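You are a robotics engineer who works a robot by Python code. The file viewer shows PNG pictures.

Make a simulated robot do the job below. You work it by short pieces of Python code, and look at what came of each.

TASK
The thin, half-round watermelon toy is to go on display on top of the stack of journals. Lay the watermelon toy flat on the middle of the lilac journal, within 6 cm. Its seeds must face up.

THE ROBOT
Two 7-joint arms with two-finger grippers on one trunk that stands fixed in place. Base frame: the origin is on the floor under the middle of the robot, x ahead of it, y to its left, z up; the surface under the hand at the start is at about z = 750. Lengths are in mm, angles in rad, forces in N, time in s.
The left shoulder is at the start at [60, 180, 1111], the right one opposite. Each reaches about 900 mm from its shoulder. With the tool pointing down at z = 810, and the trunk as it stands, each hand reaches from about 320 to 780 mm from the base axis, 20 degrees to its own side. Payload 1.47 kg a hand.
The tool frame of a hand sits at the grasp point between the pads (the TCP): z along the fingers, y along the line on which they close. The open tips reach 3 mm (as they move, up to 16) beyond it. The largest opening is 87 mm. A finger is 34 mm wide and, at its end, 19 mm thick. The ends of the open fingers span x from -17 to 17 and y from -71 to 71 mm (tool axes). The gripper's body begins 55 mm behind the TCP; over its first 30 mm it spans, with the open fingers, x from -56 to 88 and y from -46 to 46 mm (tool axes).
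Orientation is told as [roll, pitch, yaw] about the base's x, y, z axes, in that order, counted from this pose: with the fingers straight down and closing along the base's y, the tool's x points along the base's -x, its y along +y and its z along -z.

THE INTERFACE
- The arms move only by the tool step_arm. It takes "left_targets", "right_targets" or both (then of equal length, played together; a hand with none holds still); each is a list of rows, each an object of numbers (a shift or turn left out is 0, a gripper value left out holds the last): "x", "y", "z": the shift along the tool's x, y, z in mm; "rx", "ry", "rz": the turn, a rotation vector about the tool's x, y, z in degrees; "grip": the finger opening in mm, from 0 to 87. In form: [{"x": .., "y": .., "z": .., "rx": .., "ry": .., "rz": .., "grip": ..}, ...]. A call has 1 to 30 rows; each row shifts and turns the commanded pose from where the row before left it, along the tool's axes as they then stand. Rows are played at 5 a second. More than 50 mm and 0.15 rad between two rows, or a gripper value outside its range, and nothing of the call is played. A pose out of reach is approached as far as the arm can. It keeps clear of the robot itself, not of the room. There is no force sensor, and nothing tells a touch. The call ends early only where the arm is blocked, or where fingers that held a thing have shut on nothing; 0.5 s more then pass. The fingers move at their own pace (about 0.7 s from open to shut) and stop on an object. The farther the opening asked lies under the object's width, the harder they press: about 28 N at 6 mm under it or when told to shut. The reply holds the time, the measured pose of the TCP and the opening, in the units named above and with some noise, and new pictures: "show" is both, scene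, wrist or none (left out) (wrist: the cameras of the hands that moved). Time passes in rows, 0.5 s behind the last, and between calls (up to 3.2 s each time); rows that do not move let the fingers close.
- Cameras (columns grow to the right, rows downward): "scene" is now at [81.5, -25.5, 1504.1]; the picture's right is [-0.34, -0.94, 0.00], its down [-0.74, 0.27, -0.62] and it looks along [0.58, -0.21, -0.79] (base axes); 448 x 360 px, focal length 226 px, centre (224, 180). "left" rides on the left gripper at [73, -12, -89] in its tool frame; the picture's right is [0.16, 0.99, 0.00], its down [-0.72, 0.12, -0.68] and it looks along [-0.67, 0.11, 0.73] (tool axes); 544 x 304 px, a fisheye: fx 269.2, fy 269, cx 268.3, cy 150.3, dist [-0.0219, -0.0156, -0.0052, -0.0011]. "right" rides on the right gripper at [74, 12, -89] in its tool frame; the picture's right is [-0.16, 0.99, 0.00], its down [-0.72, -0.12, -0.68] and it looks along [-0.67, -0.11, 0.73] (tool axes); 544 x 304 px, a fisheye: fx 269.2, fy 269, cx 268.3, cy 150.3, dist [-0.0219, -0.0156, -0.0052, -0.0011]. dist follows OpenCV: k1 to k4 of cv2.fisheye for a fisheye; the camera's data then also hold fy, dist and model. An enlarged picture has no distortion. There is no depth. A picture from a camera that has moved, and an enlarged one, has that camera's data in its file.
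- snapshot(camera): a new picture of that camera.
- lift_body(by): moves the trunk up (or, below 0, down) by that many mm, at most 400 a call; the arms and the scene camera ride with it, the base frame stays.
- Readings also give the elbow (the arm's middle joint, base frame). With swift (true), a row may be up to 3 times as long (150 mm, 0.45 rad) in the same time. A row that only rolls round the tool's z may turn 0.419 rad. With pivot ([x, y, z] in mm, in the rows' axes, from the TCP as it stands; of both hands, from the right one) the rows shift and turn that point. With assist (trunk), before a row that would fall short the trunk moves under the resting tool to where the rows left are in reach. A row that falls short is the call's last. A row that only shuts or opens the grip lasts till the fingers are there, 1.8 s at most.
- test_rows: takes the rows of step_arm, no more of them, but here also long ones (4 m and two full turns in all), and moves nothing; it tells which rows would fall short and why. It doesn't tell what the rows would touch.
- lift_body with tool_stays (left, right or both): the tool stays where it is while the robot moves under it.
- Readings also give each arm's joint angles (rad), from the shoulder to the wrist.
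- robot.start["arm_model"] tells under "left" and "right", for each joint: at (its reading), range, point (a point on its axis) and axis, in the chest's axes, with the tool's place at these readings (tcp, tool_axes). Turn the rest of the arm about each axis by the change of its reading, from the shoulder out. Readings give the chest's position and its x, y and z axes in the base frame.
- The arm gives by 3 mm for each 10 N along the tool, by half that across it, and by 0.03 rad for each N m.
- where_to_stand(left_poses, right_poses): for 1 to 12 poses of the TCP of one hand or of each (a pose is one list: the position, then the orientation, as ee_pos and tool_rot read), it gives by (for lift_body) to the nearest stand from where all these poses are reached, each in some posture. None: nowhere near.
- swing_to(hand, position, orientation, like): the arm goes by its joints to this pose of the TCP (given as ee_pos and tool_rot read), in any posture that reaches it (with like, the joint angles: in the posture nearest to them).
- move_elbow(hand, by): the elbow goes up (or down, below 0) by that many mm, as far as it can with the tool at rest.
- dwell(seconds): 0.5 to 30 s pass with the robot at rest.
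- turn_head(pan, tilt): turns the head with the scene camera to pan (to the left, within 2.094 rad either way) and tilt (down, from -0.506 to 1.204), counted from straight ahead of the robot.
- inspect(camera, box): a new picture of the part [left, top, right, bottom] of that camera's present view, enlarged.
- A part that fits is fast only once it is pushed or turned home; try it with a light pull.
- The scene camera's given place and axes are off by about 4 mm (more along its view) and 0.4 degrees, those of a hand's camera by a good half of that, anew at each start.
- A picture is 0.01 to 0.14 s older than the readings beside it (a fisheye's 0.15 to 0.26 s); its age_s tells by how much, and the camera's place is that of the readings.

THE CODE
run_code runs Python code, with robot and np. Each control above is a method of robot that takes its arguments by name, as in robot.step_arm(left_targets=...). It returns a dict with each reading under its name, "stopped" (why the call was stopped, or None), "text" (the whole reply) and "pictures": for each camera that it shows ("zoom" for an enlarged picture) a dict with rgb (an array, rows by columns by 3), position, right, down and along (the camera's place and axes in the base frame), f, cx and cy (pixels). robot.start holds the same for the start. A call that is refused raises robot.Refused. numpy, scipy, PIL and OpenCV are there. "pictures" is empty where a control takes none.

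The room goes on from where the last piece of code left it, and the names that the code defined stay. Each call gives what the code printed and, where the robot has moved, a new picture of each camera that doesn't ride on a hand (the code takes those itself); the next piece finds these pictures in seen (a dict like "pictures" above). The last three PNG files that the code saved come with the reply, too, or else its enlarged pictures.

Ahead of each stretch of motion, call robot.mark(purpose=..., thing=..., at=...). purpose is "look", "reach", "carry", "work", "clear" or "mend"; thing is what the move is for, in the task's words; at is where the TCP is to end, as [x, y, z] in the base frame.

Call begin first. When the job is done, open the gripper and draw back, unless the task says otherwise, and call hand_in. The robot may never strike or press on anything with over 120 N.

Request:
begin()

```text
The code runs in /workdir/runs/start0.
t: 0.0
left_ee_pos: [537.7, 67.7, 1047.3]
left_tool_rot: [0.001, 0.0, 0.001]
left_finger_gap: 86.9
left_joint angles: [-0.316, 0.572, -0.017, 1.749, -0.398, 0.965, 0.553]
left_elbow: [279.4, 211.7, 1402.5]
right_ee_pos: [489.7, -373.6, 1060.4]
right_tool_rot: [0.0, 0.001, 0.0]
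right_finger_gap: 86.9
right_joint angles: [0.161, 0.297, -0.168, 1.808, -0.349, 0.956, -0.129]
right_elbow: [197.6, -322.8, 1415.1]
trunk travel left (down, up): [-110.0, 120.0]
chest position: [29.6, -0.2, 1110.1]
chest axes: [[1.0, 0.0, 0.0], [0.0, 1.0, 0.0], [0.0, 0.0, 1.0]]
head pan, tilt: [-0.344, 0.906]
at 0 s; pictures: scene
```

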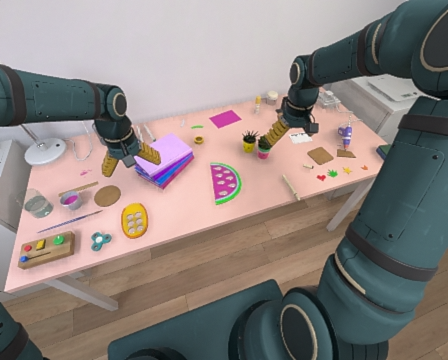

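```python
from PIL import Image
import os
print(robot.start.keys())
print(robot.start['arm_model'])
def save(p,name): Image.fromarray(p['rgb']).save(name)
S0=robot.start['pictures']['scene']
print({k:v for k,v in S0.items() if k!='rgb'})
r=robot.inspect(camera='scene',box=[190,150,260,212]); Zw=r['pictures']['zoom']; save(Zw,'zw.png'); print({k:v for k,v in Zw.items() if k!='rgb'},Zw['rgb'].shape)
r=robot.inspect(camera='scene',box=[125,125,205,197]); Zj=r['pictures']['zoom']; save(Zj,'zj.png')
r=robot.inspect(camera='scene',box=[100,100,320,270]); Za=r['pictures']['zoom']; save(Za,'za.png')
```

```text
dict_keys(['stopped', 'text', 't', 'left_ee_pos', 'left_tool_rot', 'left_finger_gap', 'left_joint angles', 'left_elbow', 'right_ee_pos', 'right_tool_rot', 'right_finger_gap', 'right_joint angles', 'right_elbow', 'trunk travel left (down, up)', 'chest position', 'chest axes', 'head pan, tilt', 'pictures', 'arm_model'])
{'left': {'at': [-0.31608, 0.57299, -0.01745, 1.74952, -0.39776, 0.96534, 0.55327], 'range': [[-2.25147, 2.25147], [-1.46608, 2.05949], [-2.56563, 2.56563], [0.03491, 2.56563], [-2.86234, 2.86234], [-2.00713, 2.00713], [-3.00197, 3.00197]], 'point': [[30.0, 122.9, -155.6], [30.0, 179.7, 0.0], [86.3, 193.9, 92.5], [247.7, 211.4, 292.4], [347.3, 166.9, 259.7], [507.2, 68.2, 129.6], [507.2, 68.2, 59.6]], 'axis': [[0.0, 0.3429, 0.9394], [0.3109, 0.8928, -0.3259], [-0.5153, -0.1298, -0.8471], [0.2968, 0.9003, -0.3185], [-0.6996, 0.432, 0.5691], [0.5254, 0.8508, 0.0], [0.0, 0.0, 1.0]], 'slides': [False, False, False, False, False, False, False], 'tcp': [507.2, 68.2, -62.8], 'tool_axes': [[-1.0, 0.0, 0.0], [0.0, 1.0, 0.0], [0.0, 0.0, -1.0]]}, 'right': {'at': [0.16092, 0.29688, -0.16773, 1.80764, -0.34819, 0.95731, -0.12898], 'range': [[-2.25147, 2.25147], [-1.46608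, 2.05949], [-2.56563, 2.56563], [0.03491, 2.56563], [-2.86234, 2.86234], [-2.00713, 2.00713], [-3.00197, 3.00197]], 'point': [[30.0, -122.9, -155.6], [30.0, -179.7, 0.0], [61.5, -220.3, 96.3], [169.0, -322.5, 306.9], [274.7, -349.1, 273.8], [460.0, -373.1, 142.3], [460.0, -373.1, 72.3]], 'axis': [[0.0, 0.3429, -0.9394], [0.1603, 0.9272, 0.3385], [0.2888, -0.3719, 0.8822], [0.3157, 0.9069, 0.279], [0.8108, -0.105, -0.5758], [0.1285, 0.9917, 0.0001], [0.0, 0.0001, -1.0]], 'slides': [False, False, False, False, False, False, False], 'tcp': [460.0, -373.1, -50.1], 'tool_axes': [[-1.0, 0.0, 0.0], [0.0, 1.0, 0.0001], [0.0, 0.0001, -1.0]]}}
{'position': array([  81.5,  -25.5, 1504.1]), 'right': array([-0.3366, -0.9416,  0.    ]), 'down': array([-0.7414,  0.2651, -0.6165]), 'along': array([ 0.5805, -0.2075, -0.7874]), 'f': 226.5, 'cx': 224.0, 'cy': 180.0, 'age_s': 0.018}
{'position': array([  81.5,  -25.5, 1504.1]), 'right': array([-0.3366, -0.9416,  0.    ]), 'down': array([-0.7414,  0.2651, -0.6165]), 'along': array([ 0.5805, -0.2075, -0.7874]), 'f': 1314.9, 'cx': 218.2, 'cy': 174.2, 'age_s': 0.018} (360, 448, 3)
at 0 s; pictures: zw.png, zj.png, za.png
```

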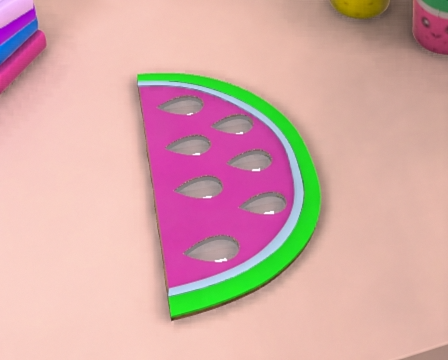

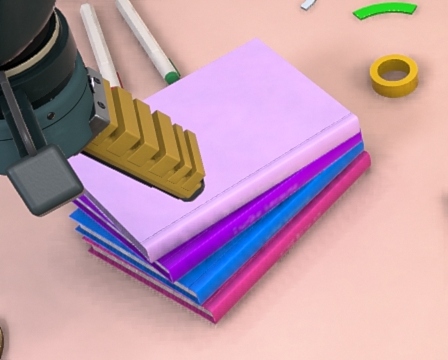

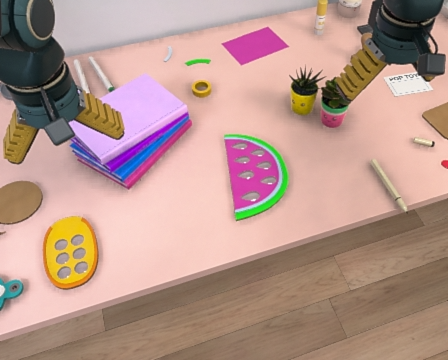

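```python
import cv2
np.set_printoptions(precision=3,suppress=True,linewidth=160)
def ray(p,u,v):
    if 'dist' in p and p.get('model')=='fisheye' or ('dist' in p and p['dist'] is not None and len(p['dist'])==4):
        K=np.array([[p['f'],0,p['cx']],[0,p.get('fy',p['f']),p['cy']],[0,0,1.]])
        x,y=cv2.fisheye.undistortPoints(np.array([[[u,v]]],float),K,np.array(p['dist'],float)).ravel()
    else:
        x=(u-p['cx'])/p['f']; y=(v-p['cy'])/p['f']
    d=np.array(p['along'])+x*np.array(p['right'])+y*np.array(p['down'])
    return np.array(p['position'],float),d/np.linalg.norm(d)
def hit(p,u,v,z=750):
    o,d=ray(p,u,v); return o+d*(z-o[2])/d[2]
def proj(p,P):
    q=np.array(P,float)-np.array(p['position']); c=np.array([q@p['right'],q@p['down'],q@p['along']])
    if p.get('dist') is not None:
        K=np.array([[p['f'],0,p['cx']],[0,p.get('fy',p['f']),p['cy']],[0,0,1.]])
        return cv2.fisheye.distortPoints(np.array([[c[:2]/c[2]]]),K,np.array(p['dist'],float)).ravel()
    return np.array([p['cx']+p['f']*c[0]/c[2],p['cy']+p['f']*c[1]/c[2]])
for uv in [(137,74),(169,316),(319,195),(300,135),(250,90),(190,72),(290,262),(230,300)]: print(uv,hit(Zw,*uv,756))
print('bottom',hit(Zw,172,321,750))
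print({k:v for k,v in Za.items() if k!='rgb'})
for uv in [(0,335),(220,265),(447,195)]: print('edge',hit(Za,*uv))
for z in [800,820,840]:
  print(z,[hit(Zj,*uv,z) for uv in [(257,39),(356,114),(146,247)]])
print(hit(Zj,216,323),hit(Zj,369,166))
r=robot.snapshot(camera='left'); L0=r['pictures']['left']; save(L0,'l0.png');print({k:v for k,v in L0.items() if k!='rgb'})
r=robot.snapshot(camera='right'); R0=r['pictures']['right']; save(R0,'r0.png')
Image.fromarray(S0['rgb']).resize((1344,1080),Image.LANCZOS).save('s0.png')
```

```text
(137, 74) [ 746.106 -196.813  756.   ]
(169, 316) [ 531.071 -151.379  756.   ]
(319, 195) [ 591.057 -284.037  756.   ]
(300, 135) [ 647.339 -292.027  756.   ]
(250, 90) [ 701.483 -272.806  756.   ]
(190, 72) [ 734.364 -235.834  756.   ]
(290, 262) [ 544.332 -243.289  756.   ]
(230, 300) [ 529.227 -193.956  756.   ]
bottom [ 530.276 -153.046  750.   ]
{'position': array([  81.5,  -25.5, 1504.1]), 'right': array([-0.337, -0.942,  0.   ]), 'down': array([-0.741,  0.265, -0.617]), 'along': array([ 0.581, -0.207, -0.787]), 'f': 461.1, 'cx': 252.5, 'cy': 169.8, 'age_s': 0.018}
edge [454.856 275.984 750.   ]
edge [453.448 -96.731 750.   ]
edge [ 447.025 -567.541  750.   ]
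800 [array([950.169, -73.457, 800.   ]), array([ 820.449, -135.829,  800.   ]), array([728.664,  62.152, 800.   ])]
820 [array([925.494, -72.095, 820.   ]), array([ 799.459, -132.695,  820.   ]), array([710.281,  59.663, 820.   ])]
840 [array([900.82 , -70.733, 840.   ]), array([ 778.469, -129.562,  840.   ]), array([691.899,  57.173, 840.   ])]
[673.95   26.137 750.   ] [ 802.878 -137.656  750.   ]
{'position': array([ 462.7,   55.4, 1135.8]), 'right': array([-0.159,  0.987,  0.   ]), 'down': array([0.724, 0.116, 0.68 ]), 'along': array([ 0.671,  0.108, -0.733]), 'f': 269.2, 'cx': 268.3, 'cy': 150.3, 'fy': 269.0, 'dist': array([-0.022, -0.016, -0.005, -0.001]), 'model': 'fisheye', 'age_s': 0.225}
at 0 s; pictures: l0.png, r0.png, s0.png
```

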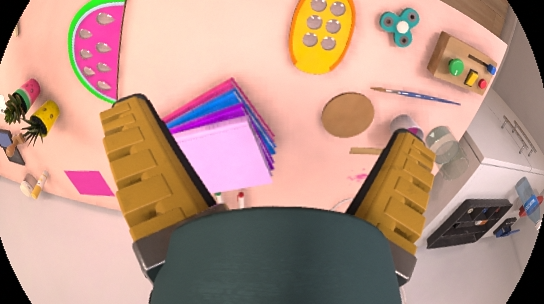

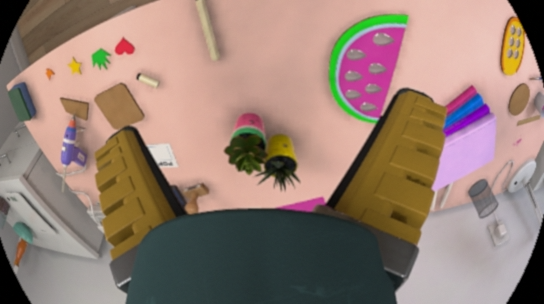

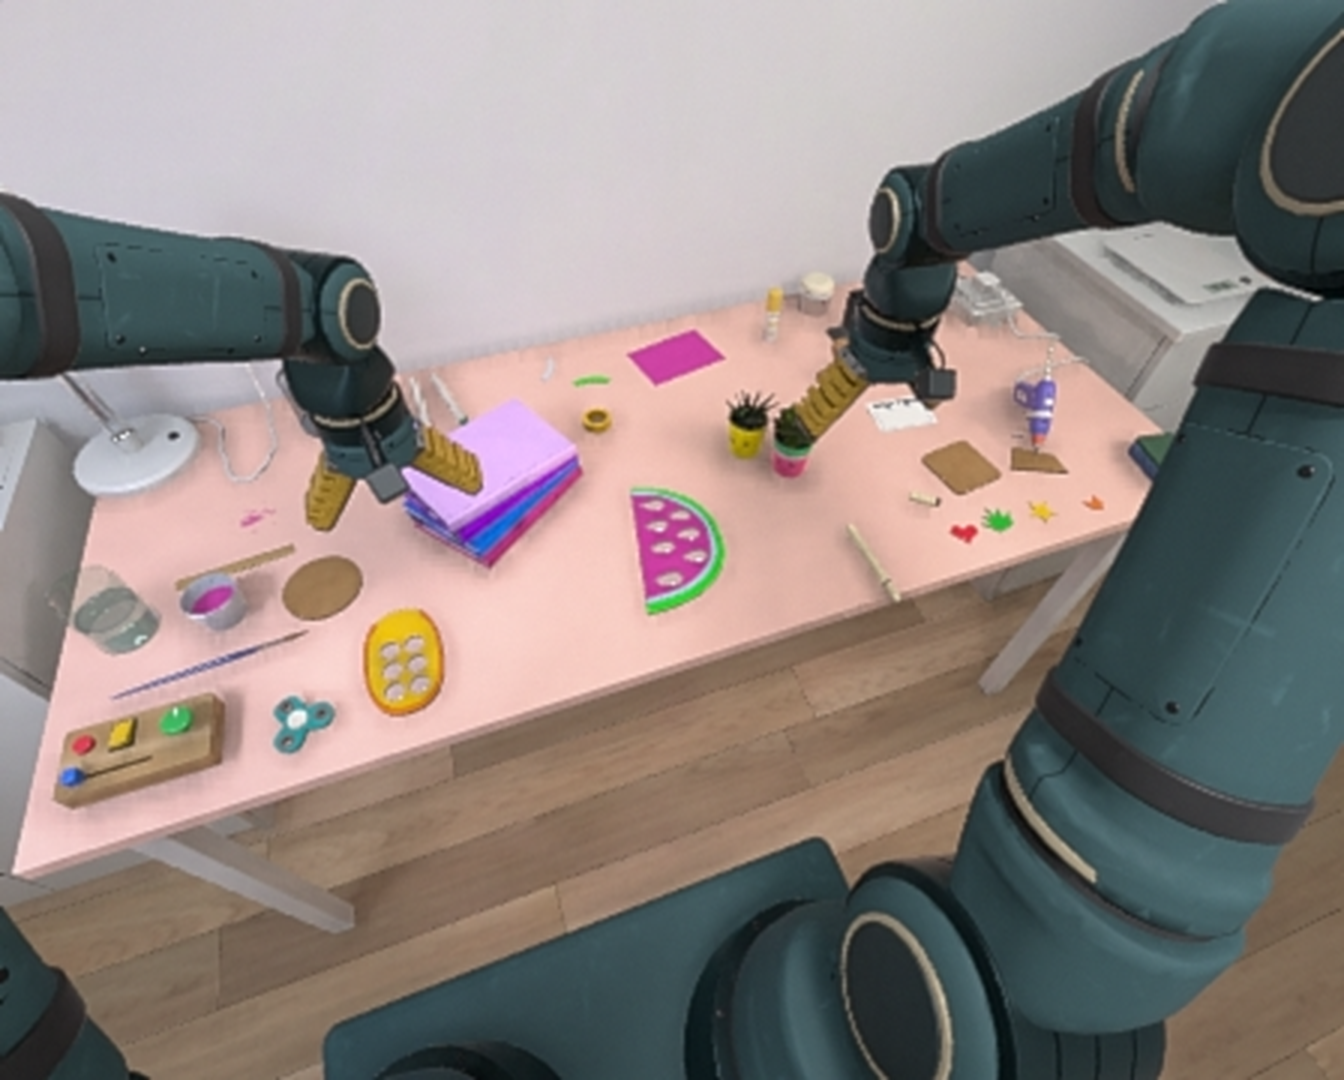

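```python
r=robot.inspect(camera='left',box=[55,0,145,110]); ZLw=r['pictures']['zoom']; save(ZLw,'zlw.png')
r=robot.inspect(camera='right',box=[320,5,420,130]); ZRw=r['pictures']['zoom']; save(ZRw,'zrw.png')
r=robot.inspect(camera='left',box=[155,70,290,200]); ZLj=r['pictures']['zoom']; save(ZLj,'zlj.png')
for p in (ZLw,ZRw,ZLj): print({k:v for k,v in p.items() if k!='rgb'},p['rgb'].shape)
```

```text
{'position': array([ 462.7,   55.4, 1135.8]), 'right': array([-0.159,  0.987,  0.   ]), 'down': array([0.724, 0.116, 0.68 ]), 'along': array([ 0.671,  0.108, -0.733]), 'f': 663.8, 'cx': 876.0, 'cy': 635.1, 'age_s': 0.225} (544, 544, 3)
{'position': array([ 416.3, -360.3, 1149. ]), 'right': array([ 0.158,  0.987, -0.   ]), 'down': array([ 0.723, -0.115,  0.681]), 'along': array([ 0.673, -0.108, -0.732]), 'f': 859.9, 'cx': -130.3, 'cy': 609.7, 'age_s': 0.199} (544, 544, 3)
{'position': array([ 462.7,   55.4, 1135.8]), 'right': array([-0.159,  0.987,  0.   ]), 'down': array([0.724, 0.116, 0.68 ]), 'along': array([ 0.671,  0.108, -0.733]), 'f': 989.2, 'cx': 461.5, 'cy': 336.5, 'age_s': 0.225} (544, 544, 3)
at 0 s; pictures: zlw.png, zrw.png, zlj.png
```

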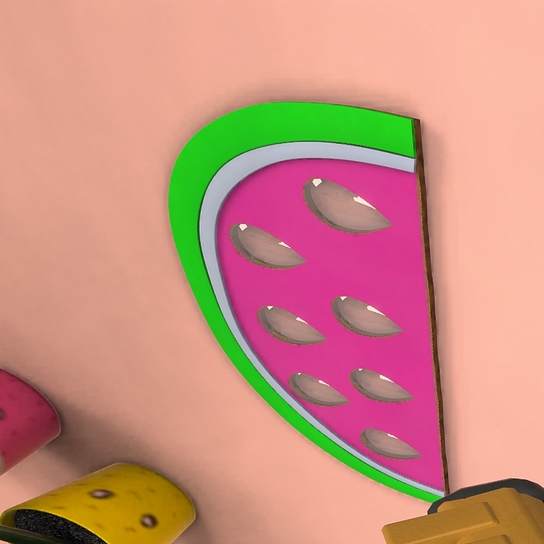

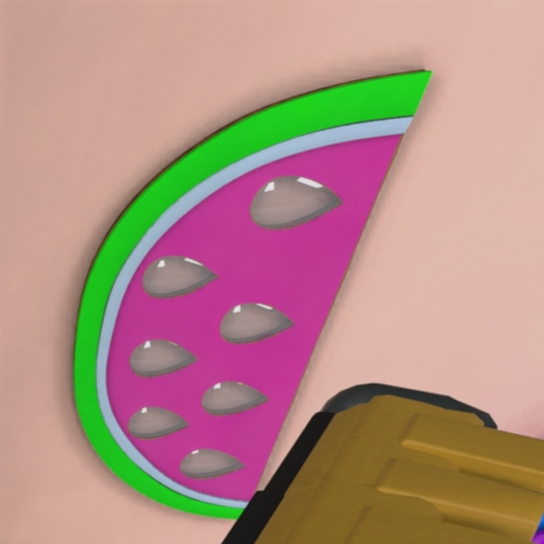

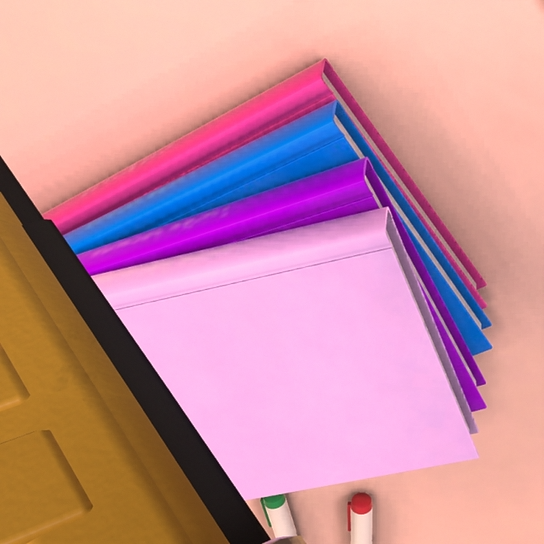

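```python
def tri(obs):
    A=np.zeros((3,3));b=np.zeros(3);rs=[ray(*o) for o in obs]
    for o,d in rs:
        M=np.eye(3)-np.outer(d,d);A+=M;b+=M@o
    P=np.linalg.solve(A,b)
    return P,[round(float(np.linalg.norm(np.cross(P-o,d))),1) for o,d in rs]
print('near corner top',tri([(Zw,168.5,316),(ZLw,412,118),(ZRw,432,71)]), tri([(ZLw,412,118),(ZRw,432,71)]))
print('near corner bottom',tri([(Zw,171,321),(ZLw,419.5,119),(ZRw,425,68.5)]),tri([(ZLw,419.5,119),(ZRw,425,68.5)]))
print('seed tip',tri([(Zw,183,253),(ZLw,391,226),(ZRw,342,201)]),tri([(ZLw,391,226),(ZRw,342,201)]))
print('seed tip last',tri([(Zw,157,107),(ZLw,421,456),(ZRw,245,465)]),tri([(ZLw,421,456),(ZRw,245,465)]))
print('journal near left',tri([(Zj,145,247),(ZLj,389,247)]))
print('bottom journal',tri([(Zj,216,323),(ZLj,326,58)]))
r=robot.inspect(camera='left',box=[110,0,135,25]); Zc=r['pictures']['zoom']; save(Zc,'zc.png')
r=robot.inspect(camera='right',box=[430,80,510,195]); ZRj=r['pictures']['zoom']; save(ZRj,'zrj.png')
r=robot.inspect(camera='scene',box=[185,185,260,245]); Ze=r['pictures']['zoom']; save(Ze,'ze.png')
```

```text
near corner top (array([ 529.376, -150.496,  752.63 ]), [3.4, 1.7, 2.7]) (array([ 528.472, -150.021,  749.669]), [0.9, 0.9])
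near corner bottom (array([ 529.675, -150.962,  746.305]), [3.2, 2.0, 2.5]) (array([ 529.081, -149.862,  743.572]), [1.2, 1.2])
seed tip (array([ 576.196, -175.434,  750.87 ]), [3.3, 1.9, 3.0]) (array([ 575.703, -174.458,  748.305]), [1.6, 1.6])
seed tip last (array([ 709.886, -199.38 ,  750.496]), [3.7, 2.2, 1.7]) (array([ 709.636, -198.144,  748.393]), [0.1, 0.1])
journal near left (array([719.648,  63.794, 807.734]), [2.5, 2.5])
bottom journal (array([662.943,  28.167, 761.145]), [3.4, 3.4])
at 0 s; pictures: zc.png, zrj.png, ze.png
```

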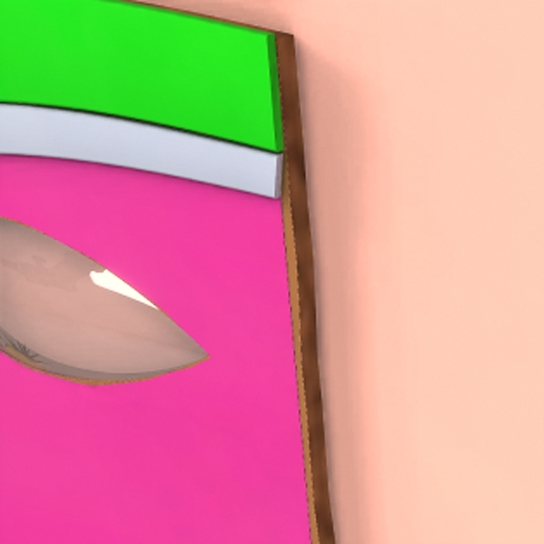

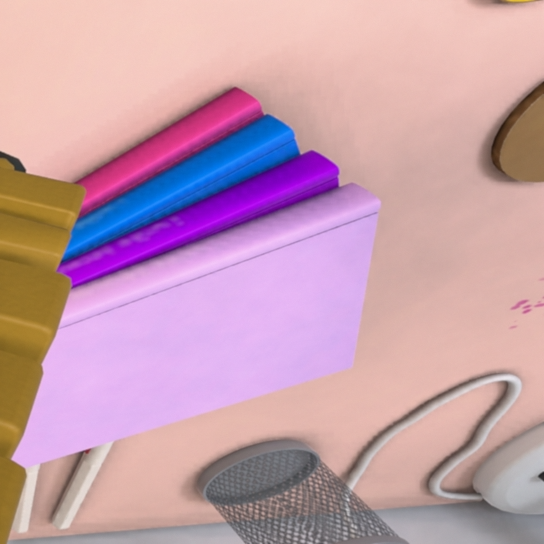

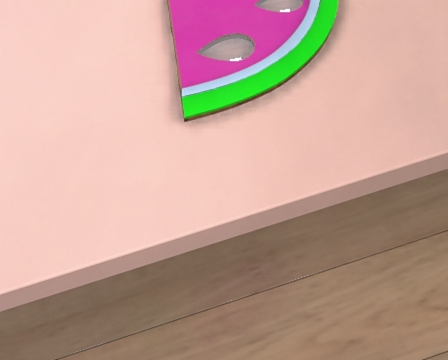

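```python
print('J near left',tri([(ZRj,380,211),(ZLj,389,247)]),tri([(Zj,145,247),(ZRj,380,211),(ZLj,389,247)]))
print('J far left',tri([(ZRj,354,367),(ZLj,478,458)]))
for z in (808,812): print([hit(Zj,*uv,z) for uv in [(257,39),(356,114),(146,247)]])
for uv in [(0,293),(224,222),(447,151)]: print('edge top',hit(Ze,*uv,748))
for uv in [(0,311),(224,240),(447,169)]:
    o,d=ray(Ze,*uv); print('edge bottom',o+d*(453-o[0])/d[0])
r=robot.inspect(camera='right',box=[20,0,150,70]); ZRe=r['pictures']['zoom']; save(ZRe,'zre.png')
r=robot.inspect(camera='left',box=[420,0,520,70]); ZLe=r['pictures']['zoom']; save(ZLe,'zle.png')
r=robot.inspect(camera='scene',box=[0,150,400,360]); Zb=r['pictures']['zoom']; save(Zb,'zb.png')
```

```text
J near left (array([706.918,  65.306, 821.473]), [0.0, 0.0]) (array([705.735,  62.63 , 823.71 ]), [3.0, 0.6, 2.6])
J far left (array([830.663, 122.556, 821.519]), [0.9, 0.9])
[array([940.299, -72.912, 808.   ]), array([ 812.053, -134.576,  808.   ]), array([721.311,  61.157, 808.   ])]
[array([935.364, -72.64 , 812.   ]), array([ 807.855, -133.949,  812.   ]), array([717.634,  60.659, 812.   ])]
edge top [455.374 -11.083 748.   ]
edge top [ 454.683 -152.957  748.   ]
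edge top [ 454.156 -304.787  748.   ]
edge bottom [453.     -7.963 729.663]
edge bottom [ 453.    -152.248  727.346]
edge bottom [ 453.    -307.351  725.306]
at 0 s; pictures: zre.png, zle.png, zb.png
```

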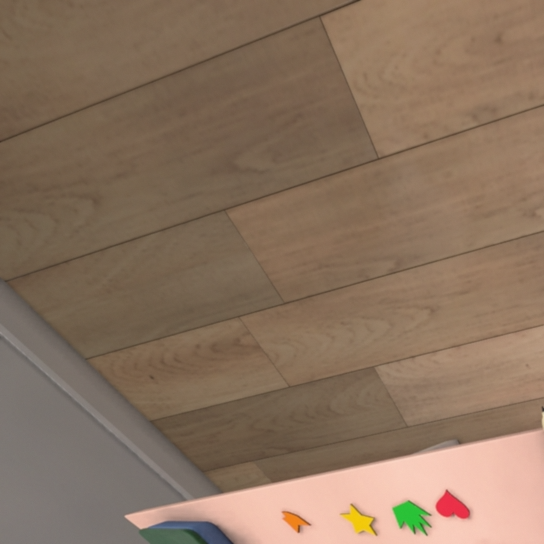

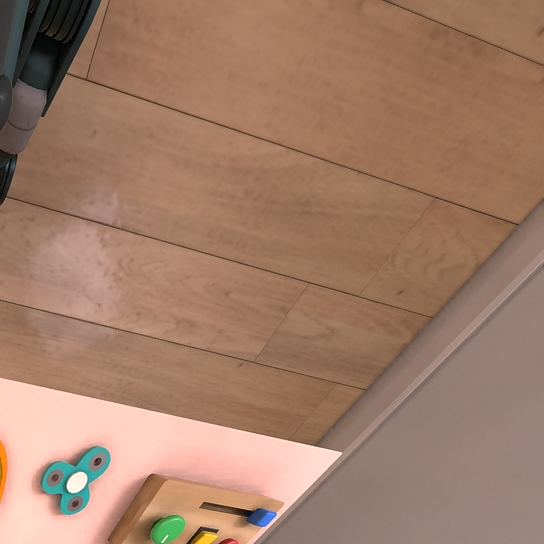

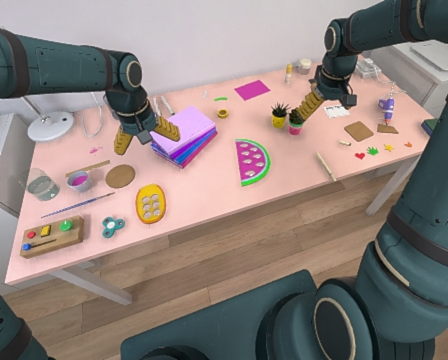

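```python
for uv in [(125,515),(540,430)]: print('R edge',hit(ZRe,*uv,748))
for uv in [(0,378),(342,452)]: print('L edge',hit(ZLe,*uv,748))
for z in (822,826): print([hit(Zj,*uv,z) for uv in [(257,39),(356,114),(146,247)]])
def projN(p,P):
    q=P-np.array(p['position']); c=np.stack([q@p['right'],q@p['down'],q@p['along']],-1)
    if p.get('dist') is not None:
        rr=np.hypot(c[...,0],c[...,1]); th=np.arctan2(rr,c[...,2]); k=p['dist']
        td=th*(1+k[0]*th**2+k[1]*th**4+k[2]*th**6+k[3]*th**8)
        u=p['cx']+p['f']*td*c[...,0]/rr; v=p['cy']+p['fy']*td*c[...,1]/rr
        u[th>1.3]=-10
    else:
        u=p['cx']+p['f']*c[...,0]/c[...,2]; v=p['cy']+p['f']*c[...,1]/c[...,2]; u[c[...,2]<=0]=-10
    return u,v
def topdown(p,z,xr,yr,s=2,grid=50):
    xs=np.arange(xr[1],xr[0],-1/s); ys=np.arange(yr[1],yr[0],-1/s)
    X,Y=np.meshgrid(xs,ys,indexing='ij'); P=np.stack([X,Y,np.full_like(X,z)],-1)
    u,v=projN(p,P)
    im=cv2.remap(np.ascontiguousarray(p['rgb']),u.astype(np.float32),v.astype(np.float32),cv2.INTER_CUBIC)
    ov=im.copy()
    for x in range(int(np.ceil(xr[0]/grid))*grid,xr[1],grid):
        r_=int((xr[1]-x)*s); cv2.line(ov,(0,r_),(im.shape[1],r_),(0,0,0),1)
    for y in range(int(np.ceil(yr[0]/grid))*grid,yr[1],grid):
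        c_=int((yr[1]-y)*s); cv2.line(ov,(c_,0),(c_,im.shape[0]),(0,0,0),1)
    im=cv2.addWeighted(im,0.7,ov,0.3,0)
    for x in range(int(np.ceil(xr[0]/grid))*grid,xr[1],grid):
        cv2.putText(im,str(x),(2,int((xr[1]-x)*s)-2),0,0.4,(0,0,255),1)
    for y in range(int(np.ceil(yr[0]/grid))*grid,yr[1],grid):
        cv2.putText(im,str(y),(int((yr[1]-y)*s)+2,12),0,0.4,(0,0,255),1)
    return im
Image.fromarray(topdown(Za,752,(400,1000),(-450,250),1.5)).save('t1.png')
Image.fromarray(np.hstack([topdown(p,752,(500,780),(-310,-130),2.5,20) for p in (Zw,ZLw,ZRw)])).save('t2.png')
Image.fromarray(np.hstack([topdown(p,822,(660,960),(-170,150),1.5,50) for p in (Zj,ZLj,ZRj)])).save('t3.png')
```

```text
R edge [  451.526 -1050.958   748.   ]
R edge [ 450.316 -481.246  748.   ]
L edge [452.585 156.979 748.   ]
L edge [450.475 546.825 748.   ]
[array([923.027, -71.959, 822.   ]), array([ 797.36 , -132.382,  822.   ]), array([708.443,  59.414, 822.   ])]
[array([918.092, -71.686, 826.   ]), array([ 793.162, -131.755,  826.   ]), array([704.766,  58.916, 826.   ])]
at 0 s; pictures: t1.png, t2.png, t3.png
```

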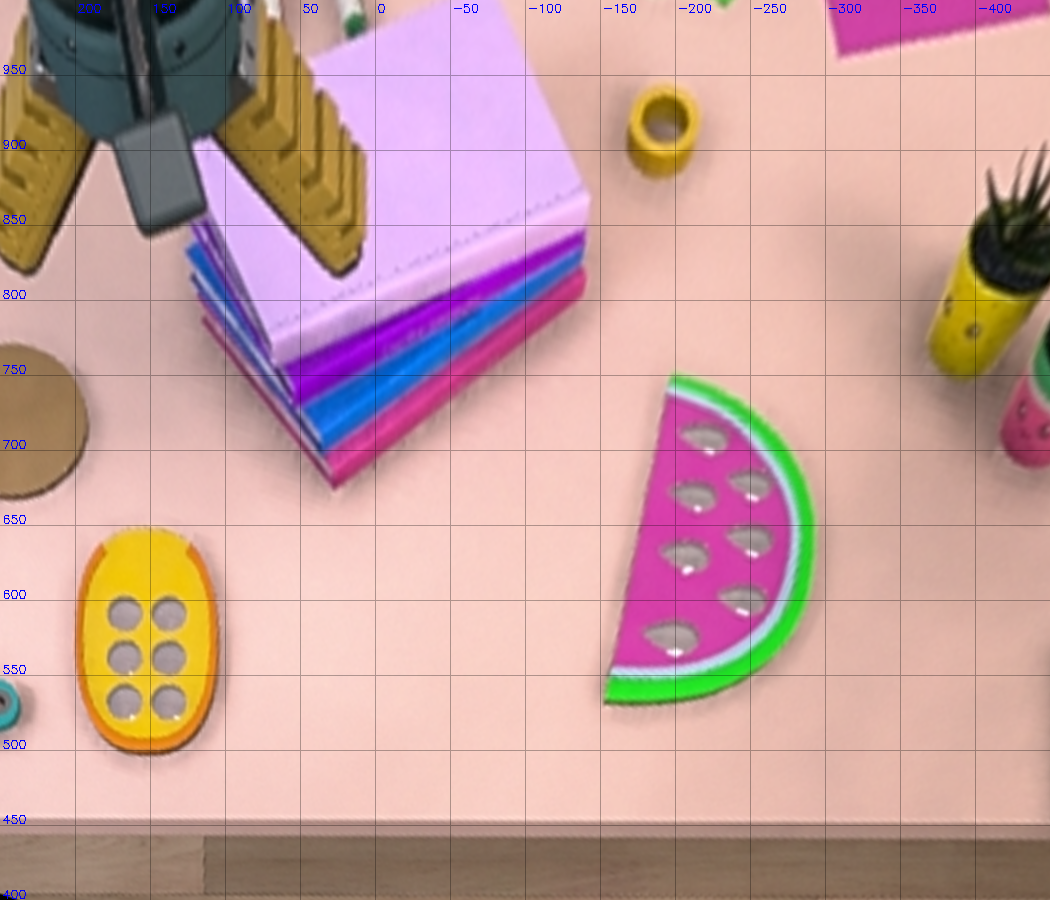

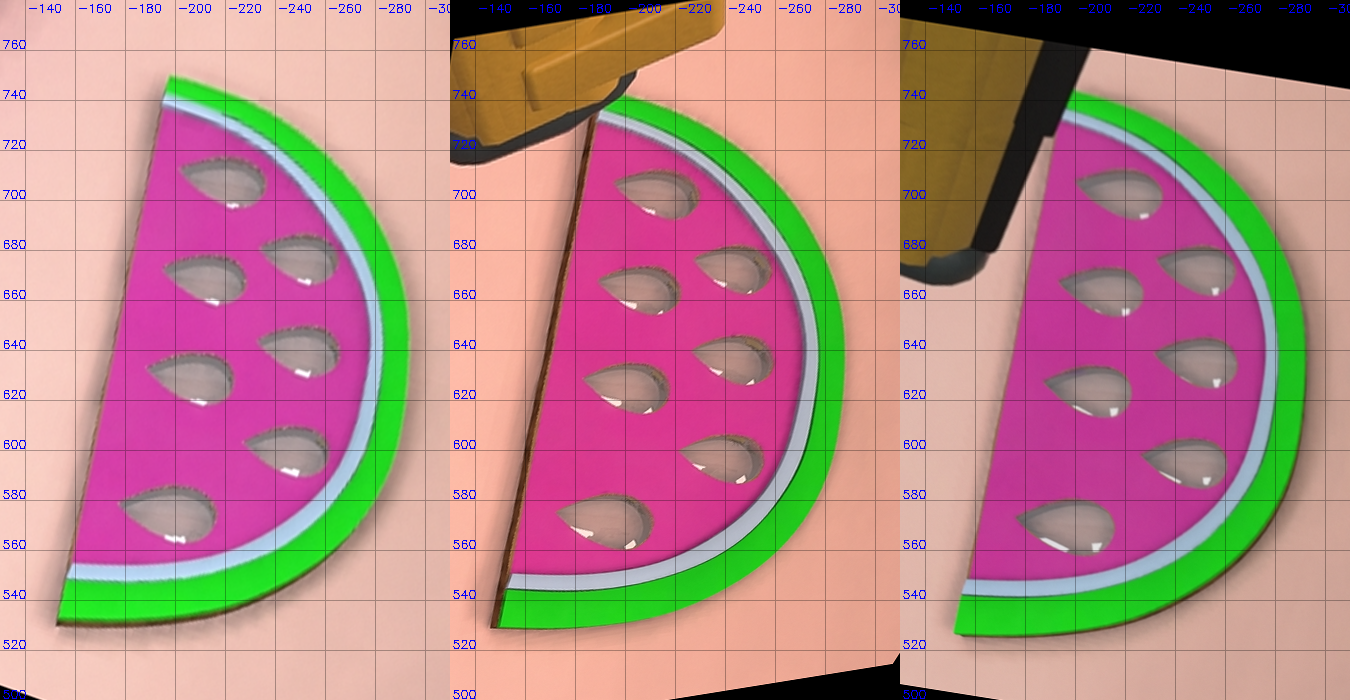

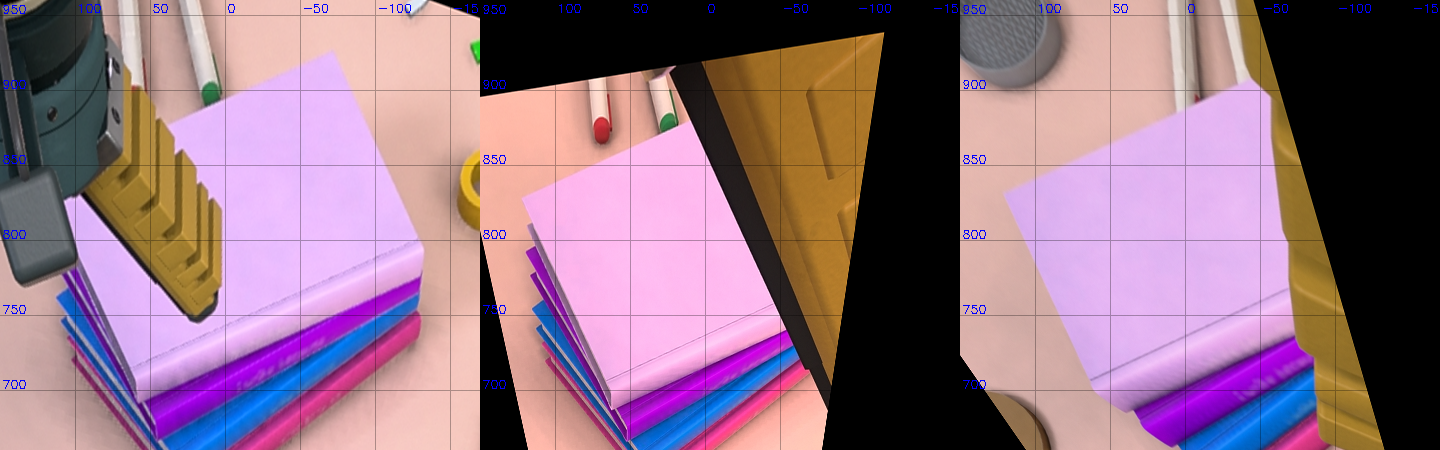

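```python
from scipy.spatial.transform import Rotation as Rot, Slerp
r=robot.inspect(camera='scene',box=[95,110,170,180]); Zf=r['pictures']['zoom']; save(Zf,'zf.png')
r=robot.inspect(camera='scene',box=[250,50,340,150]); Zg=r['pictures']['zoom']; save(Zg,'zg.png')
r=robot.inspect(camera='left',box=[90,85,220,220]); Zh=r['pictures']['zoom']; save(Zh,'zh.png')
R0m=np.diag([-1.,1,-1])
def R_from(rpy): return Rot.from_euler('xyz',rpy).as_matrix()@R0m
def rpy_from(R): return Rot.from_matrix(R@R0m.T).as_euler('xyz')
def Rz(a): return Rot.from_euler('z',a,degrees=True).as_matrix()
def Ry(a): return Rot.from_euler('y',a,degrees=True).as_matrix()
def Rside(yaw,pitch,side=1):
    # pitch: degrees below the horizontal; side=1 camera on the left
    B=np.array([[0,side,0],[0,0,side],[1,0,0.]]).T
    return Rz(yaw)@Ry(pitch)@B
for side in (1,-1):
    poses=[[625,-202,768,*rpy_from(Rside(-10,90,side))],[495,-202,768,*rpy_from(Rside(-10,90,side))],[365,-190,752,*rpy_from(Rside(0,0,side))],[415,-190,752,*rpy_from(Rside(0,0,side))],[705,-45,826,*rpy_from(Rside(25,0,side))]]
    print(side,robot.where_to_stand(right_poses=[[float(v) for v in p] for p in poses])['text'])
```

```text
1 by: 0.0
-1 by: 0.0
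at 0 s; pictures: scene, zf.png, zg.png, zh.png
```

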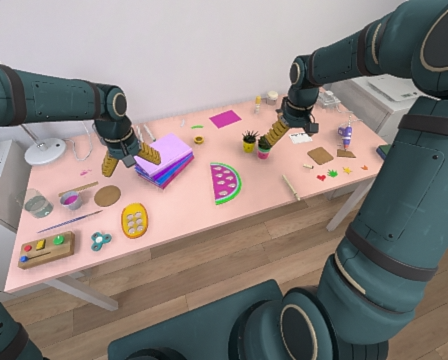

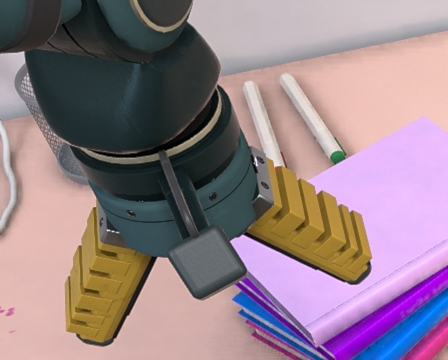

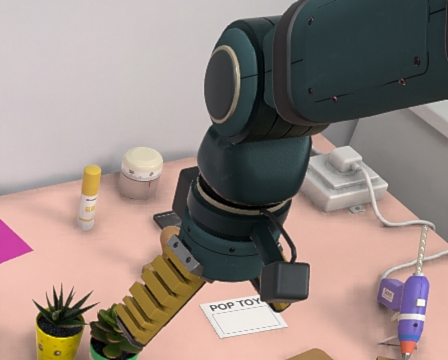

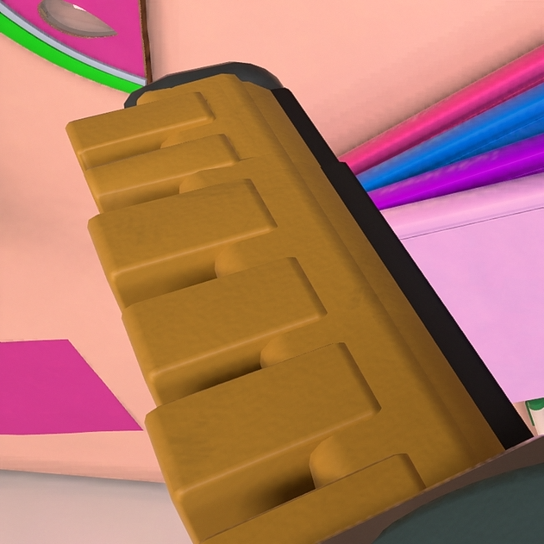

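```python
AM=robot.start['arm_model']['right']
chest=np.array(robot.start['chest position'])
def fk(q,chest_=None):
    c=chest if chest_ is None else chest_
    R=np.eye(3);t=np.zeros(3);pts=[];axs=[]
    for i in range(7):
        p=np.array(AM['point'][i]);a=np.array(AM['axis'][i]);a=a/np.linalg.norm(a)
        pts.append(R@p+t+c);axs.append(R@a)
        Ri=Rot.from_rotvec(a*(q[i]-AM['at'][i])).as_matrix()
        t=t+R@(p-Ri@p);R=R@Ri
    return R@np.array(AM['tcp'])+t+c,R@np.array(AM['tool_axes']).T,np.array(pts),np.array(axs)
def ik(q,P,R,it=30):
    q=np.array(q,float)
    for _ in range(it):
        p,Rr,pts,axs=fk(q)
        e=np.r_[(P-p)/300,Rot.from_matrix(R@Rr.T).as_rotvec()]
        if np.linalg.norm(e)<1e-5: break
        J=np.array([np.r_[np.cross(axs[i],p-pts[i])/300,axs[i]] for i in range(7)]).T
        q+=J.T@np.linalg.solve(J@J.T+1e-4*np.eye(6),e)
    return q
def rows_from(P0,R0_,wps):
    rows=[];P=np.array(P0,float);R=R0_
    for w in wps:
        d=R.T@(np.array(w[0],float)-P); rv=Rot.from_matrix(R.T@w[1]).as_rotvec(degrees=True)
        row=dict(x=float(d[0]),y=float(d[1]),z=float(d[2]),rx=float(rv[0]),ry=float(rv[1]),rz=float(rv[2]))
        if len(w)>2 and w[2] is not None: row['grip']=float(w[2])
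        rows.append(row);P=np.array(w[0],float);R=w[1]
    return rows
P0=np.array(robot.start['right_ee_pos']);Rs=R_from(robot.start['right_tool_rot'])
def sim(q,P0,R0_,wps,n=20):
    P=np.array(P0,float);R=R0_
    for w in wps:
        sl=Slerp([0,1],Rot.from_matrix([R,w[1]]))
        for s in np.linspace(0,1,n)[1:]:
            q=ik(q,P+(np.array(w[0])-P)*s,sl(s).as_matrix())
        P=np.array(w[0],float);R=w[1]
        _,_,pts,_=fk(q); print(P,'q',q.round(2),'elbow',pts[3].round(),'wrist',pts[5].round())
    return q
for side in (1,-1):
  for gy in (0,15):
    wps=[([625,-202,800],Rside(-10,90,side)),([625,-202,768],Rside(-10,90,side)),([495,-202,768],Rside(-10,90,side)),([480,-202,800],Rside(-10,80,side)),([370,-200,800],Rside(gy,25,side)),([365,-200,752],Rside(gy,0,side)),([415,-190,752],Rside(gy,0,side)),([415,-190,860],Rside(gy,0,side)),([705,-45,860],Rside(25,0,side)),([705,-45,826],Rside(25,0,side))]
    print('side',side,gy)
    sim(AM['at'],P0,Rs,wps)
    print(robot.test_rows(right_targets=rows_from(P0,Rs,wps))['text'])
```

```text
side 1 0
[ 625. -202.  800.] q [-0.18  1.13 -0.46  1.43  0.11  0.62  1.63] elbow [ 400. -180. 1244.] wrist [ 625. -202.  992.]
[ 625. -202.  768.] q [-0.15  1.19 -0.45  1.39  0.12  0.59  1.63] elbow [ 409. -181. 1219.] wrist [ 625. -202.  960.]
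[ 495. -202.  768.] q [-0.2   1.02 -0.44  1.93  0.11  0.23  1.59] elbow [ 384. -189. 1279.] wrist [ 495. -202.  960.]
[ 480. -202.  800.] q [-0.27  0.91 -0.48  2.13  0.11 -0.03  1.6 ] elbow [ 362. -186. 1316.] wrist [ 447. -196.  989.]
[ 370. -200.  800.] q [-0.01  1.41 -0.41  2.58 -0.08 -1.99  1.56] elbow [ 424. -200. 1130.] wrist [ 196. -200.  881.]
[ 365. -200.  752.] q [ 0.13  1.75 -0.39  2.23 -0.09 -2.45  1.54] elbow [ 407. -204.  996.] wrist [ 173. -200.  752.]
[ 415. -190.  752.] q [ 0.09  1.67 -0.36  2.17 -0.07 -2.29  1.53] elbow [ 416. -198. 1029.] wrist [ 223. -190.  752.]
[ 415. -190.  860.] q [-0.01  1.4  -0.36  2.48 -0.07 -2.32  1.53] elbow [ 424. -198. 1131.] wrist [ 223. -190.  860.]
[705. -45. 860.] q [-0.23  1.34 -0.38  1.63 -0.32 -1.36  1.67] elbow [ 416. -133. 1178.] wrist [ 531. -126.  860.]
[705. -45. 826.] q [-0.2   1.43 -0.38  1.55 -0.31 -1.37  1.66] elbow [ 421. -132. 1146.] wrist [ 531. -126.  826.]
right hand would fall short: row 5, 6, 7, 8 (row 5: joint 4 at its end (1 is at the shoulder); short by 36.0 mm and 0.314 rad; another posture of the arm reaches the last pose; with assist the robot looks for a place from which the rows are in reach)
side 1 15
[ 625. -202.  800.] q [-0.18  1.13 -0.46  1.43  0.11  0.62  1.63] elbow [ 400. -180. 1244.] wrist [ 625. -202.  992.]
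[ 625. -202.  768.] q [-0.15  1.19 -0.45  1.39  0.12  0.59  1.63] elbow [ 409. -181. 1219.] wrist [ 625. -202.  960.]
[ 495. -202.  768.] q [-0.2   1.02 -0.44  1.93  0.11  0.23  1.59] elbow [ 384. -189. 1279.] wrist [ 495. -202.  960.]
[ 480. -202.  800.] q [-0.27  0.91 -0.48  2.13  0.11 -0.03  1.6 ] elbow [ 362. -186. 1316.] wrist [ 447. -196.  989.]
[ 370. -200.  800.] q [ 0.17  1.3  -0.46  2.55 -0.56 -1.86  1.26] elbow [ 411. -276. 1145.] wrist [ 202. -245.  881.]
[ 365. -200.  752.] q [ 0.33  1.64 -0.43  2.2  -0.74 -2.29  1.14] elbow [ 395. -285. 1010.] wrist [ 179. -250.  752.]
[ 415. -190.  752.] q [ 0.3   1.56 -0.36  2.15 -0.67 -2.14  1.2 ] elbow [ 403. -283. 1039.] wrist [ 229. -240.  752.]
[ 415. -190.  860.] q [ 0.2   1.29 -0.39  2.45 -0.68 -2.16  1.19] elbow [ 409. -283. 1143.] wrist [ 229. -240.  860.]
[705. -45. 860.] q [-0.04  1.3  -0.14  1.63 -0.45 -1.28  1.47] elbow [ 420. -193. 1172.] wrist [ 531. -126.  860.]
[705. -45. 826.] q [-0.02  1.38 -0.15  1.55 -0.46 -1.3   1.48] elbow [ 424. -190. 1141.] wrist [ 531. -126.  826.]
every row is in reach
side -1 0
[ 625. -202.  800.] q [ 0.17  1.07  0.09  1.43 -0.68  0.72 -0.99] elbow [ 393. -278. 1226.] wrist [ 625. -202.  992.]
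[ 625. -202.  768.] q [ 0.17  1.14  0.07  1.39 -0.69  0.68 -0.98] elbow [ 401. -275. 1203.] wrist [ 625. -202.  960.]
[ 495. -202.  768.] q [ 0.05  0.96 -0.14  1.93 -0.83  0.31 -0.72] elbow [ 378. -260. 1272.] wrist [ 495. -202.  960.]
[ 480. -202.  800.] q [-0.31  0.93 -0.52  2.13 -0.88 -0.04 -0.53] elbow [ 362. -174. 1316.] wrist [ 447. -196.  989.]
[ 370. -200.  800.] q [-0.54  1.74 -0.67  2.58  0.32 -1.91 -0.87] elbow [ 375.    4. 1083.] wrist [ 196. -200.  881.]
[ 365. -200.  752.] q [-0.32  1.98 -0.55  2.23  0.66 -2.29 -0.87] elbow [371. -43. 976.] wrist [ 173. -200.  752.]
[ 415. -190.  752.] q [-0.39  1.91 -0.58  2.17  0.61 -2.14 -0.93] elbow [ 376.  -29. 1006.] wrist [ 223. -190.  752.]
[ 415. -190.  860.] q [-0.5   1.68 -0.63  2.48  0.56 -2.17 -0.86] elbow [ 385.  -13. 1098.] wrist [ 223. -190.  860.]
[705. -45. 860.] q [-0.61  1.64 -0.92  1.63  0.05 -1.43 -0.96] elbow [ 374.    7. 1128.] wrist [ 531. -126.  860.]
[705. -45. 826.] q [-0.56  1.7  -0.9   1.55  0.08 -1.43 -0.98] elbow [ 378.    1. 1100.] wrist [ 531. -126.  826.]
right hand would fall short: row 5, 6, 7, 8 (row 5: joint 4 at its end (1 is at the shoulder); short by 36.0 mm and 0.314 rad; another posture of the arm reaches the last pose; with assist the robot looks for a place from which the rows are in reach)
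side -1 15
[ 625. -202.  800.] q [ 0.17  1.07  0.09  1.43 -0.68  0.72 -0.99] elbow [ 393. -278. 1226.] wrist [ 625. -202.  992.]
[ 625. -202.  768.] q [ 0.17  1.14  0.07  1.39 -0.69  0.68 -0.98] elbow [ 401. -275. 1203.] wrist [ 625. -202.  960.]
[ 495. -202.  768.] q [ 0.05  0.96 -0.14  1.93 -0.83  0.31 -0.72] elbow [ 378. -260. 1272.] wrist [ 495. -202.  960.]
[ 480. -202.  800.] q [-0.31  0.93 -0.52  2.13 -0.88 -0.04 -0.53] elbow [ 362. -174. 1316.] wrist [ 447. -196.  989.]
[ 370. -200.  800.] q [-0.34  1.67 -0.77  2.55 -0.14 -2.09 -1.2 ] elbow [ 407.  -69. 1084.] wrist [ 202. -245.  881.]
[ 365. -200.  752.] q [-0.09  1.89 -0.64  2.2   0.02 -2.48 -1.28] elbow [ 396. -123.  978.] wrist [ 179. -250.  752.]
[ 415. -190.  752.] q [-0.15  1.81 -0.64  2.15  0.01 -2.33 -1.28] elbow [ 405. -113. 1011.] wrist [ 229. -240.  752.]
[ 415. -190.  860.] q [-0.27  1.59 -0.71  2.45 -0.04 -2.38 -1.23] elbow [ 416.  -98. 1103.] wrist [ 229. -240.  860.]
[705. -45. 860.] q [-0.46  1.49 -0.7   1.63 -0.11 -1.42 -1.18] elbow [ 397.  -48. 1161.] wrist [ 531. -126.  860.]
[705. -45. 826.] q [-0.42  1.56 -0.69  1.55 -0.09 -1.43 -1.2 ] elbow [ 402.  -51. 1129.] wrist [ 531. -126.  826.]
every row is in reach
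at 0 s; pictures: scene
```

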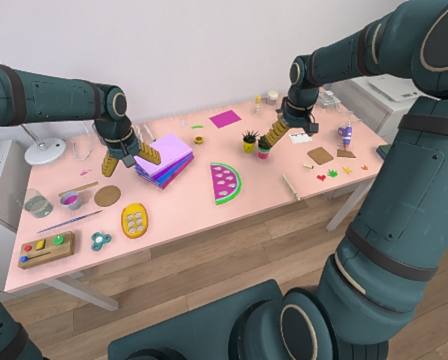

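```python
for dy in (-30,-70,-100):
  for gy in (-5,3,10):
    y=-207+dy
    wps=[([644,-207,800],Rside(0,90)),([644,-207,768],Rside(0,90)),([514,y,768],Rside(0,90)),([500,y,800],Rside(0,80)),([420,y,825],Rside(gy/2,45)),([360,y-15,800],Rside(gy,15)),([355,y-20,752],Rside(gy,0)),([415,y-10,752],Rside(gy,0)),([440,y,830],Rside(gy,0)),([690,-50,860],Rside(25,0)),([715,-40,826],Rside(25,0))]
    print(dy,gy,robot.test_rows(right_targets=rows_from(P0,Rs,wps))['text'])
q=sim(AM['at'],P0,Rs,wps)
```

```text
-30 -5 right hand would fall short: row 6 (row 6: joint 4 at its end (1 is at the shoulder); short by 65.0 mm and 0.524 rad; another posture of the arm reaches the last pose; with assist the robot looks for a place from which the rows are in reach)
-30 3 right hand would fall short: row 6 (row 6: joint 4 at its end (1 is at the shoulder); short by 62.0 mm and 0.489 rad; another posture of the arm reaches the last pose; with assist the robot looks for a place from which the rows are in reach)
-30 10 every row is in reach
-70 -5 every row is in reach
-70 3 every row is in reach
-70 10 every row is in reach
-100 -5 every row is in reach
-100 3 every row is in reach
-100 10 every row is in reach
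[ 644. -207.  800.] q [-0.14  1.15 -0.43  1.33  0.06  0.68  1.48] elbow [ 405. -189. 1231.] wrist [ 644. -207.  992.]
[ 644. -207.  768.] q [-0.11  1.22 -0.42  1.29  0.07  0.65  1.48] elbow [ 413. -189. 1206.] wrist [ 644. -207.  960.]
[ 514. -307.  768.] q [ 0.04  0.97 -0.42  1.8   0.01  0.32  1.29] elbow [ 378. -268. 1267.] wrist [ 514. -307.  960.]
[ 500. -307.  800.] q [ 0.07  0.83 -0.38  2.   -0.    0.08  1.25] elbow [ 350. -287. 1306.] wrist [ 467. -307.  989.]
[ 420. -307.  825.] q [ 0.54  0.74 -0.15  2.47 -0.45 -0.91  1.17] elbow [ 291. -399. 1289.] wrist [ 284. -319.  961.]
[ 360. -322.  800.] q [ 0.91  1.07 -0.21  2.37 -1.09 -1.56  1.04] elbow [ 259. -484. 1151.] wrist [ 177. -354.  850.]
[ 355. -327.  752.] q [ 1.03  1.32 -0.18  2.1  -1.27 -1.76  1.02] elbow [ 241. -492. 1054.] wrist [ 166. -360.  752.]
[ 415. -317.  752.] q [ 0.95  1.31 -0.08  2.04 -1.15 -1.67  1.07] elbow [ 267. -477. 1063.] wrist [ 226. -350.  752.]
[ 440. -307.  830.] q [ 0.88  1.11 -0.03  2.23 -1.06 -1.63  1.06] elbow [ 276. -474. 1140.] wrist [ 251. -340.  830.]
[690. -50. 860.] q [ 0.35  1.31  0.32  1.68 -0.65 -1.11  1.1 ] elbow [ 403. -305. 1128.] wrist [ 516. -131.  860.]
[715. -40. 826.] q [ 0.32  1.42  0.31  1.51 -0.69 -1.07  1.15] elbow [ 410. -284. 1092.] wrist [ 541. -121.  826.]
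at 0 s; pictures: scene
```

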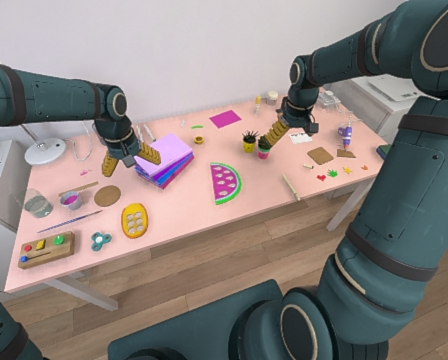

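```python
from scipy.interpolate import PchipInterpolator, CubicSpline
from scipy.spatial.transform import RotationSpline
cur=[P0.copy(),Rs.copy(),87.0]
def plan(wps,step=35,rstep=0.12,nmin=2,start=None):
    st=cur if start is None else start
    Ps=[st[0]]+[np.array(w[0],float) for w in wps]; Rr=[st[1]]+[w[1] for w in wps]
    gs=[st[2]]
    for w in wps: gs.append(w[2] if len(w)>2 and w[2] is not None else gs[-1])
    t=[0]
    for i in range(1,len(Ps)):
        t.append(t[-1]+max(np.linalg.norm(Ps[i]-Ps[i-1])/step,Rot.from_matrix(Rr[i-1].T@Rr[i]).magnitude()/rstep,1e-3))
    fp=PchipInterpolator(t,np.array(Ps))
    qs=Rot.from_matrix(Rr).as_quat()
    for i in range(1,len(qs)):
        if qs[i]@qs[i-1]<0: qs[i]*=-1
    fq=PchipInterpolator(t,qs)
    tt=np.linspace(0,t[-1],600); PP=fp(tt); RR=Rot.from_quat(fq(tt))
    ds=np.maximum(np.linalg.norm(np.diff(PP,axis=0),axis=1)/step,(RR[:-1].inv()*RR[1:]).magnitude()/rstep)
    s=np.r_[0,np.cumsum(ds)]
    n=nmin
    while True:
        v=np.minimum(1,np.minimum(np.arange(1,n+1),np.arange(n,0,-1))*0.38)
        if v.sum()>=s[-1]: break
        n+=1
    ti=np.interp(np.cumsum(v)/v.sum()*s[-1],s,tt)
    return [(fp(x),Rot.from_quat(fq(x)).as_matrix(),float(np.interp(x,t,gs))) for x in ti]
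def go(path,show='none'):
    rows=rows_from(cur[0],cur[1],path)
    r=robot.step_arm(right_targets=rows,**({} if show=='none' else {'show':show}))
    cur[0],cur[1],cur[2]=np.array(path[-1][0],float),path[-1][1],path[-1][2]
    Rm=R_from(r['right_tool_rot'])
    print(len(rows),'rows; stopped',r['stopped'],'t',r['t'],'\n cmd',cur[0],'meas',r['right_ee_pos'],'rot err(base)',Rot.from_matrix(Rm@cur[1].T).as_rotvec(),'gap',r['right_finger_gap'],'\n q',r['right_joint angles'],'elbow',r['right_elbow'],'chest',r['chest position'])
    return r
def test(path,start=None):
    st=cur if start is None else start
    return robot.test_rows(right_targets=rows_from(st[0],st[1],path))['text']
path=plan([([630,-222,860],Rside(8,90),0),([644,-207,795],Rside(0,90),0)])
tt=test(path);print(len(path),tt)
if 'every row' in tt:
    robot.mark(purpose='reach',thing='watermelon toy',at=[644,-207,766])
    r=go(path,'both'); print(r['text'])
    H1=r['pictures']['right']; Image.fromarray(H1['rgb']).resize((1088,608),Image.LANCZOS).save('h1.png')
```

```text
16 every row is in reach
16 rows; stopped None t 3.7 
 cmd [ 644. -207.  795.] meas [645.5, -207.7, 795.2] rot err(base) [ 0.003 -0.    -0.   ] gap 0.2 
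 q [-0.119, 1.157, -0.396, 1.326, 0.023, 0.67, 1.51] elbow [404.6, -195.1, 1227.7] chest [29.5, -0.1, 1110.1]
t: 3.7
left_ee_pos: [537.7, 67.8, 1047.4]
left_tool_rot: [0.001, 0.0, 0.001]
left_finger_gap: 86.9
left_joint angles: [-0.316, 0.572, -0.017, 1.749, -0.398, 0.965, 0.553]
left_elbow: [279.4, 211.7, 1402.5]
right_ee_pos: [645.5, -207.7, 795.2]
right_tool_rot: [0.0, 0.003, -1.571]
right_finger_gap: 0.2
right_joint angles: [-0.119, 1.157, -0.396, 1.326, 0.023, 0.67, 1.51]
right_elbow: [404.6, -195.1, 1227.7]
right joints allow a turn about the tool's z of: [2.094, -5.236]
trunk travel left (down, up): [-110.0, 120.0]
chest position: [29.5, -0.1, 1110.1]
chest axes: [[1.0, 0.0, 0.0001], [0.0, 1.0, 0.0], [-0.0001, 0.0, 1.0]]
head pan, tilt: [-0.344, 0.906]
at 4 s; pictures: scene, h1.png
```

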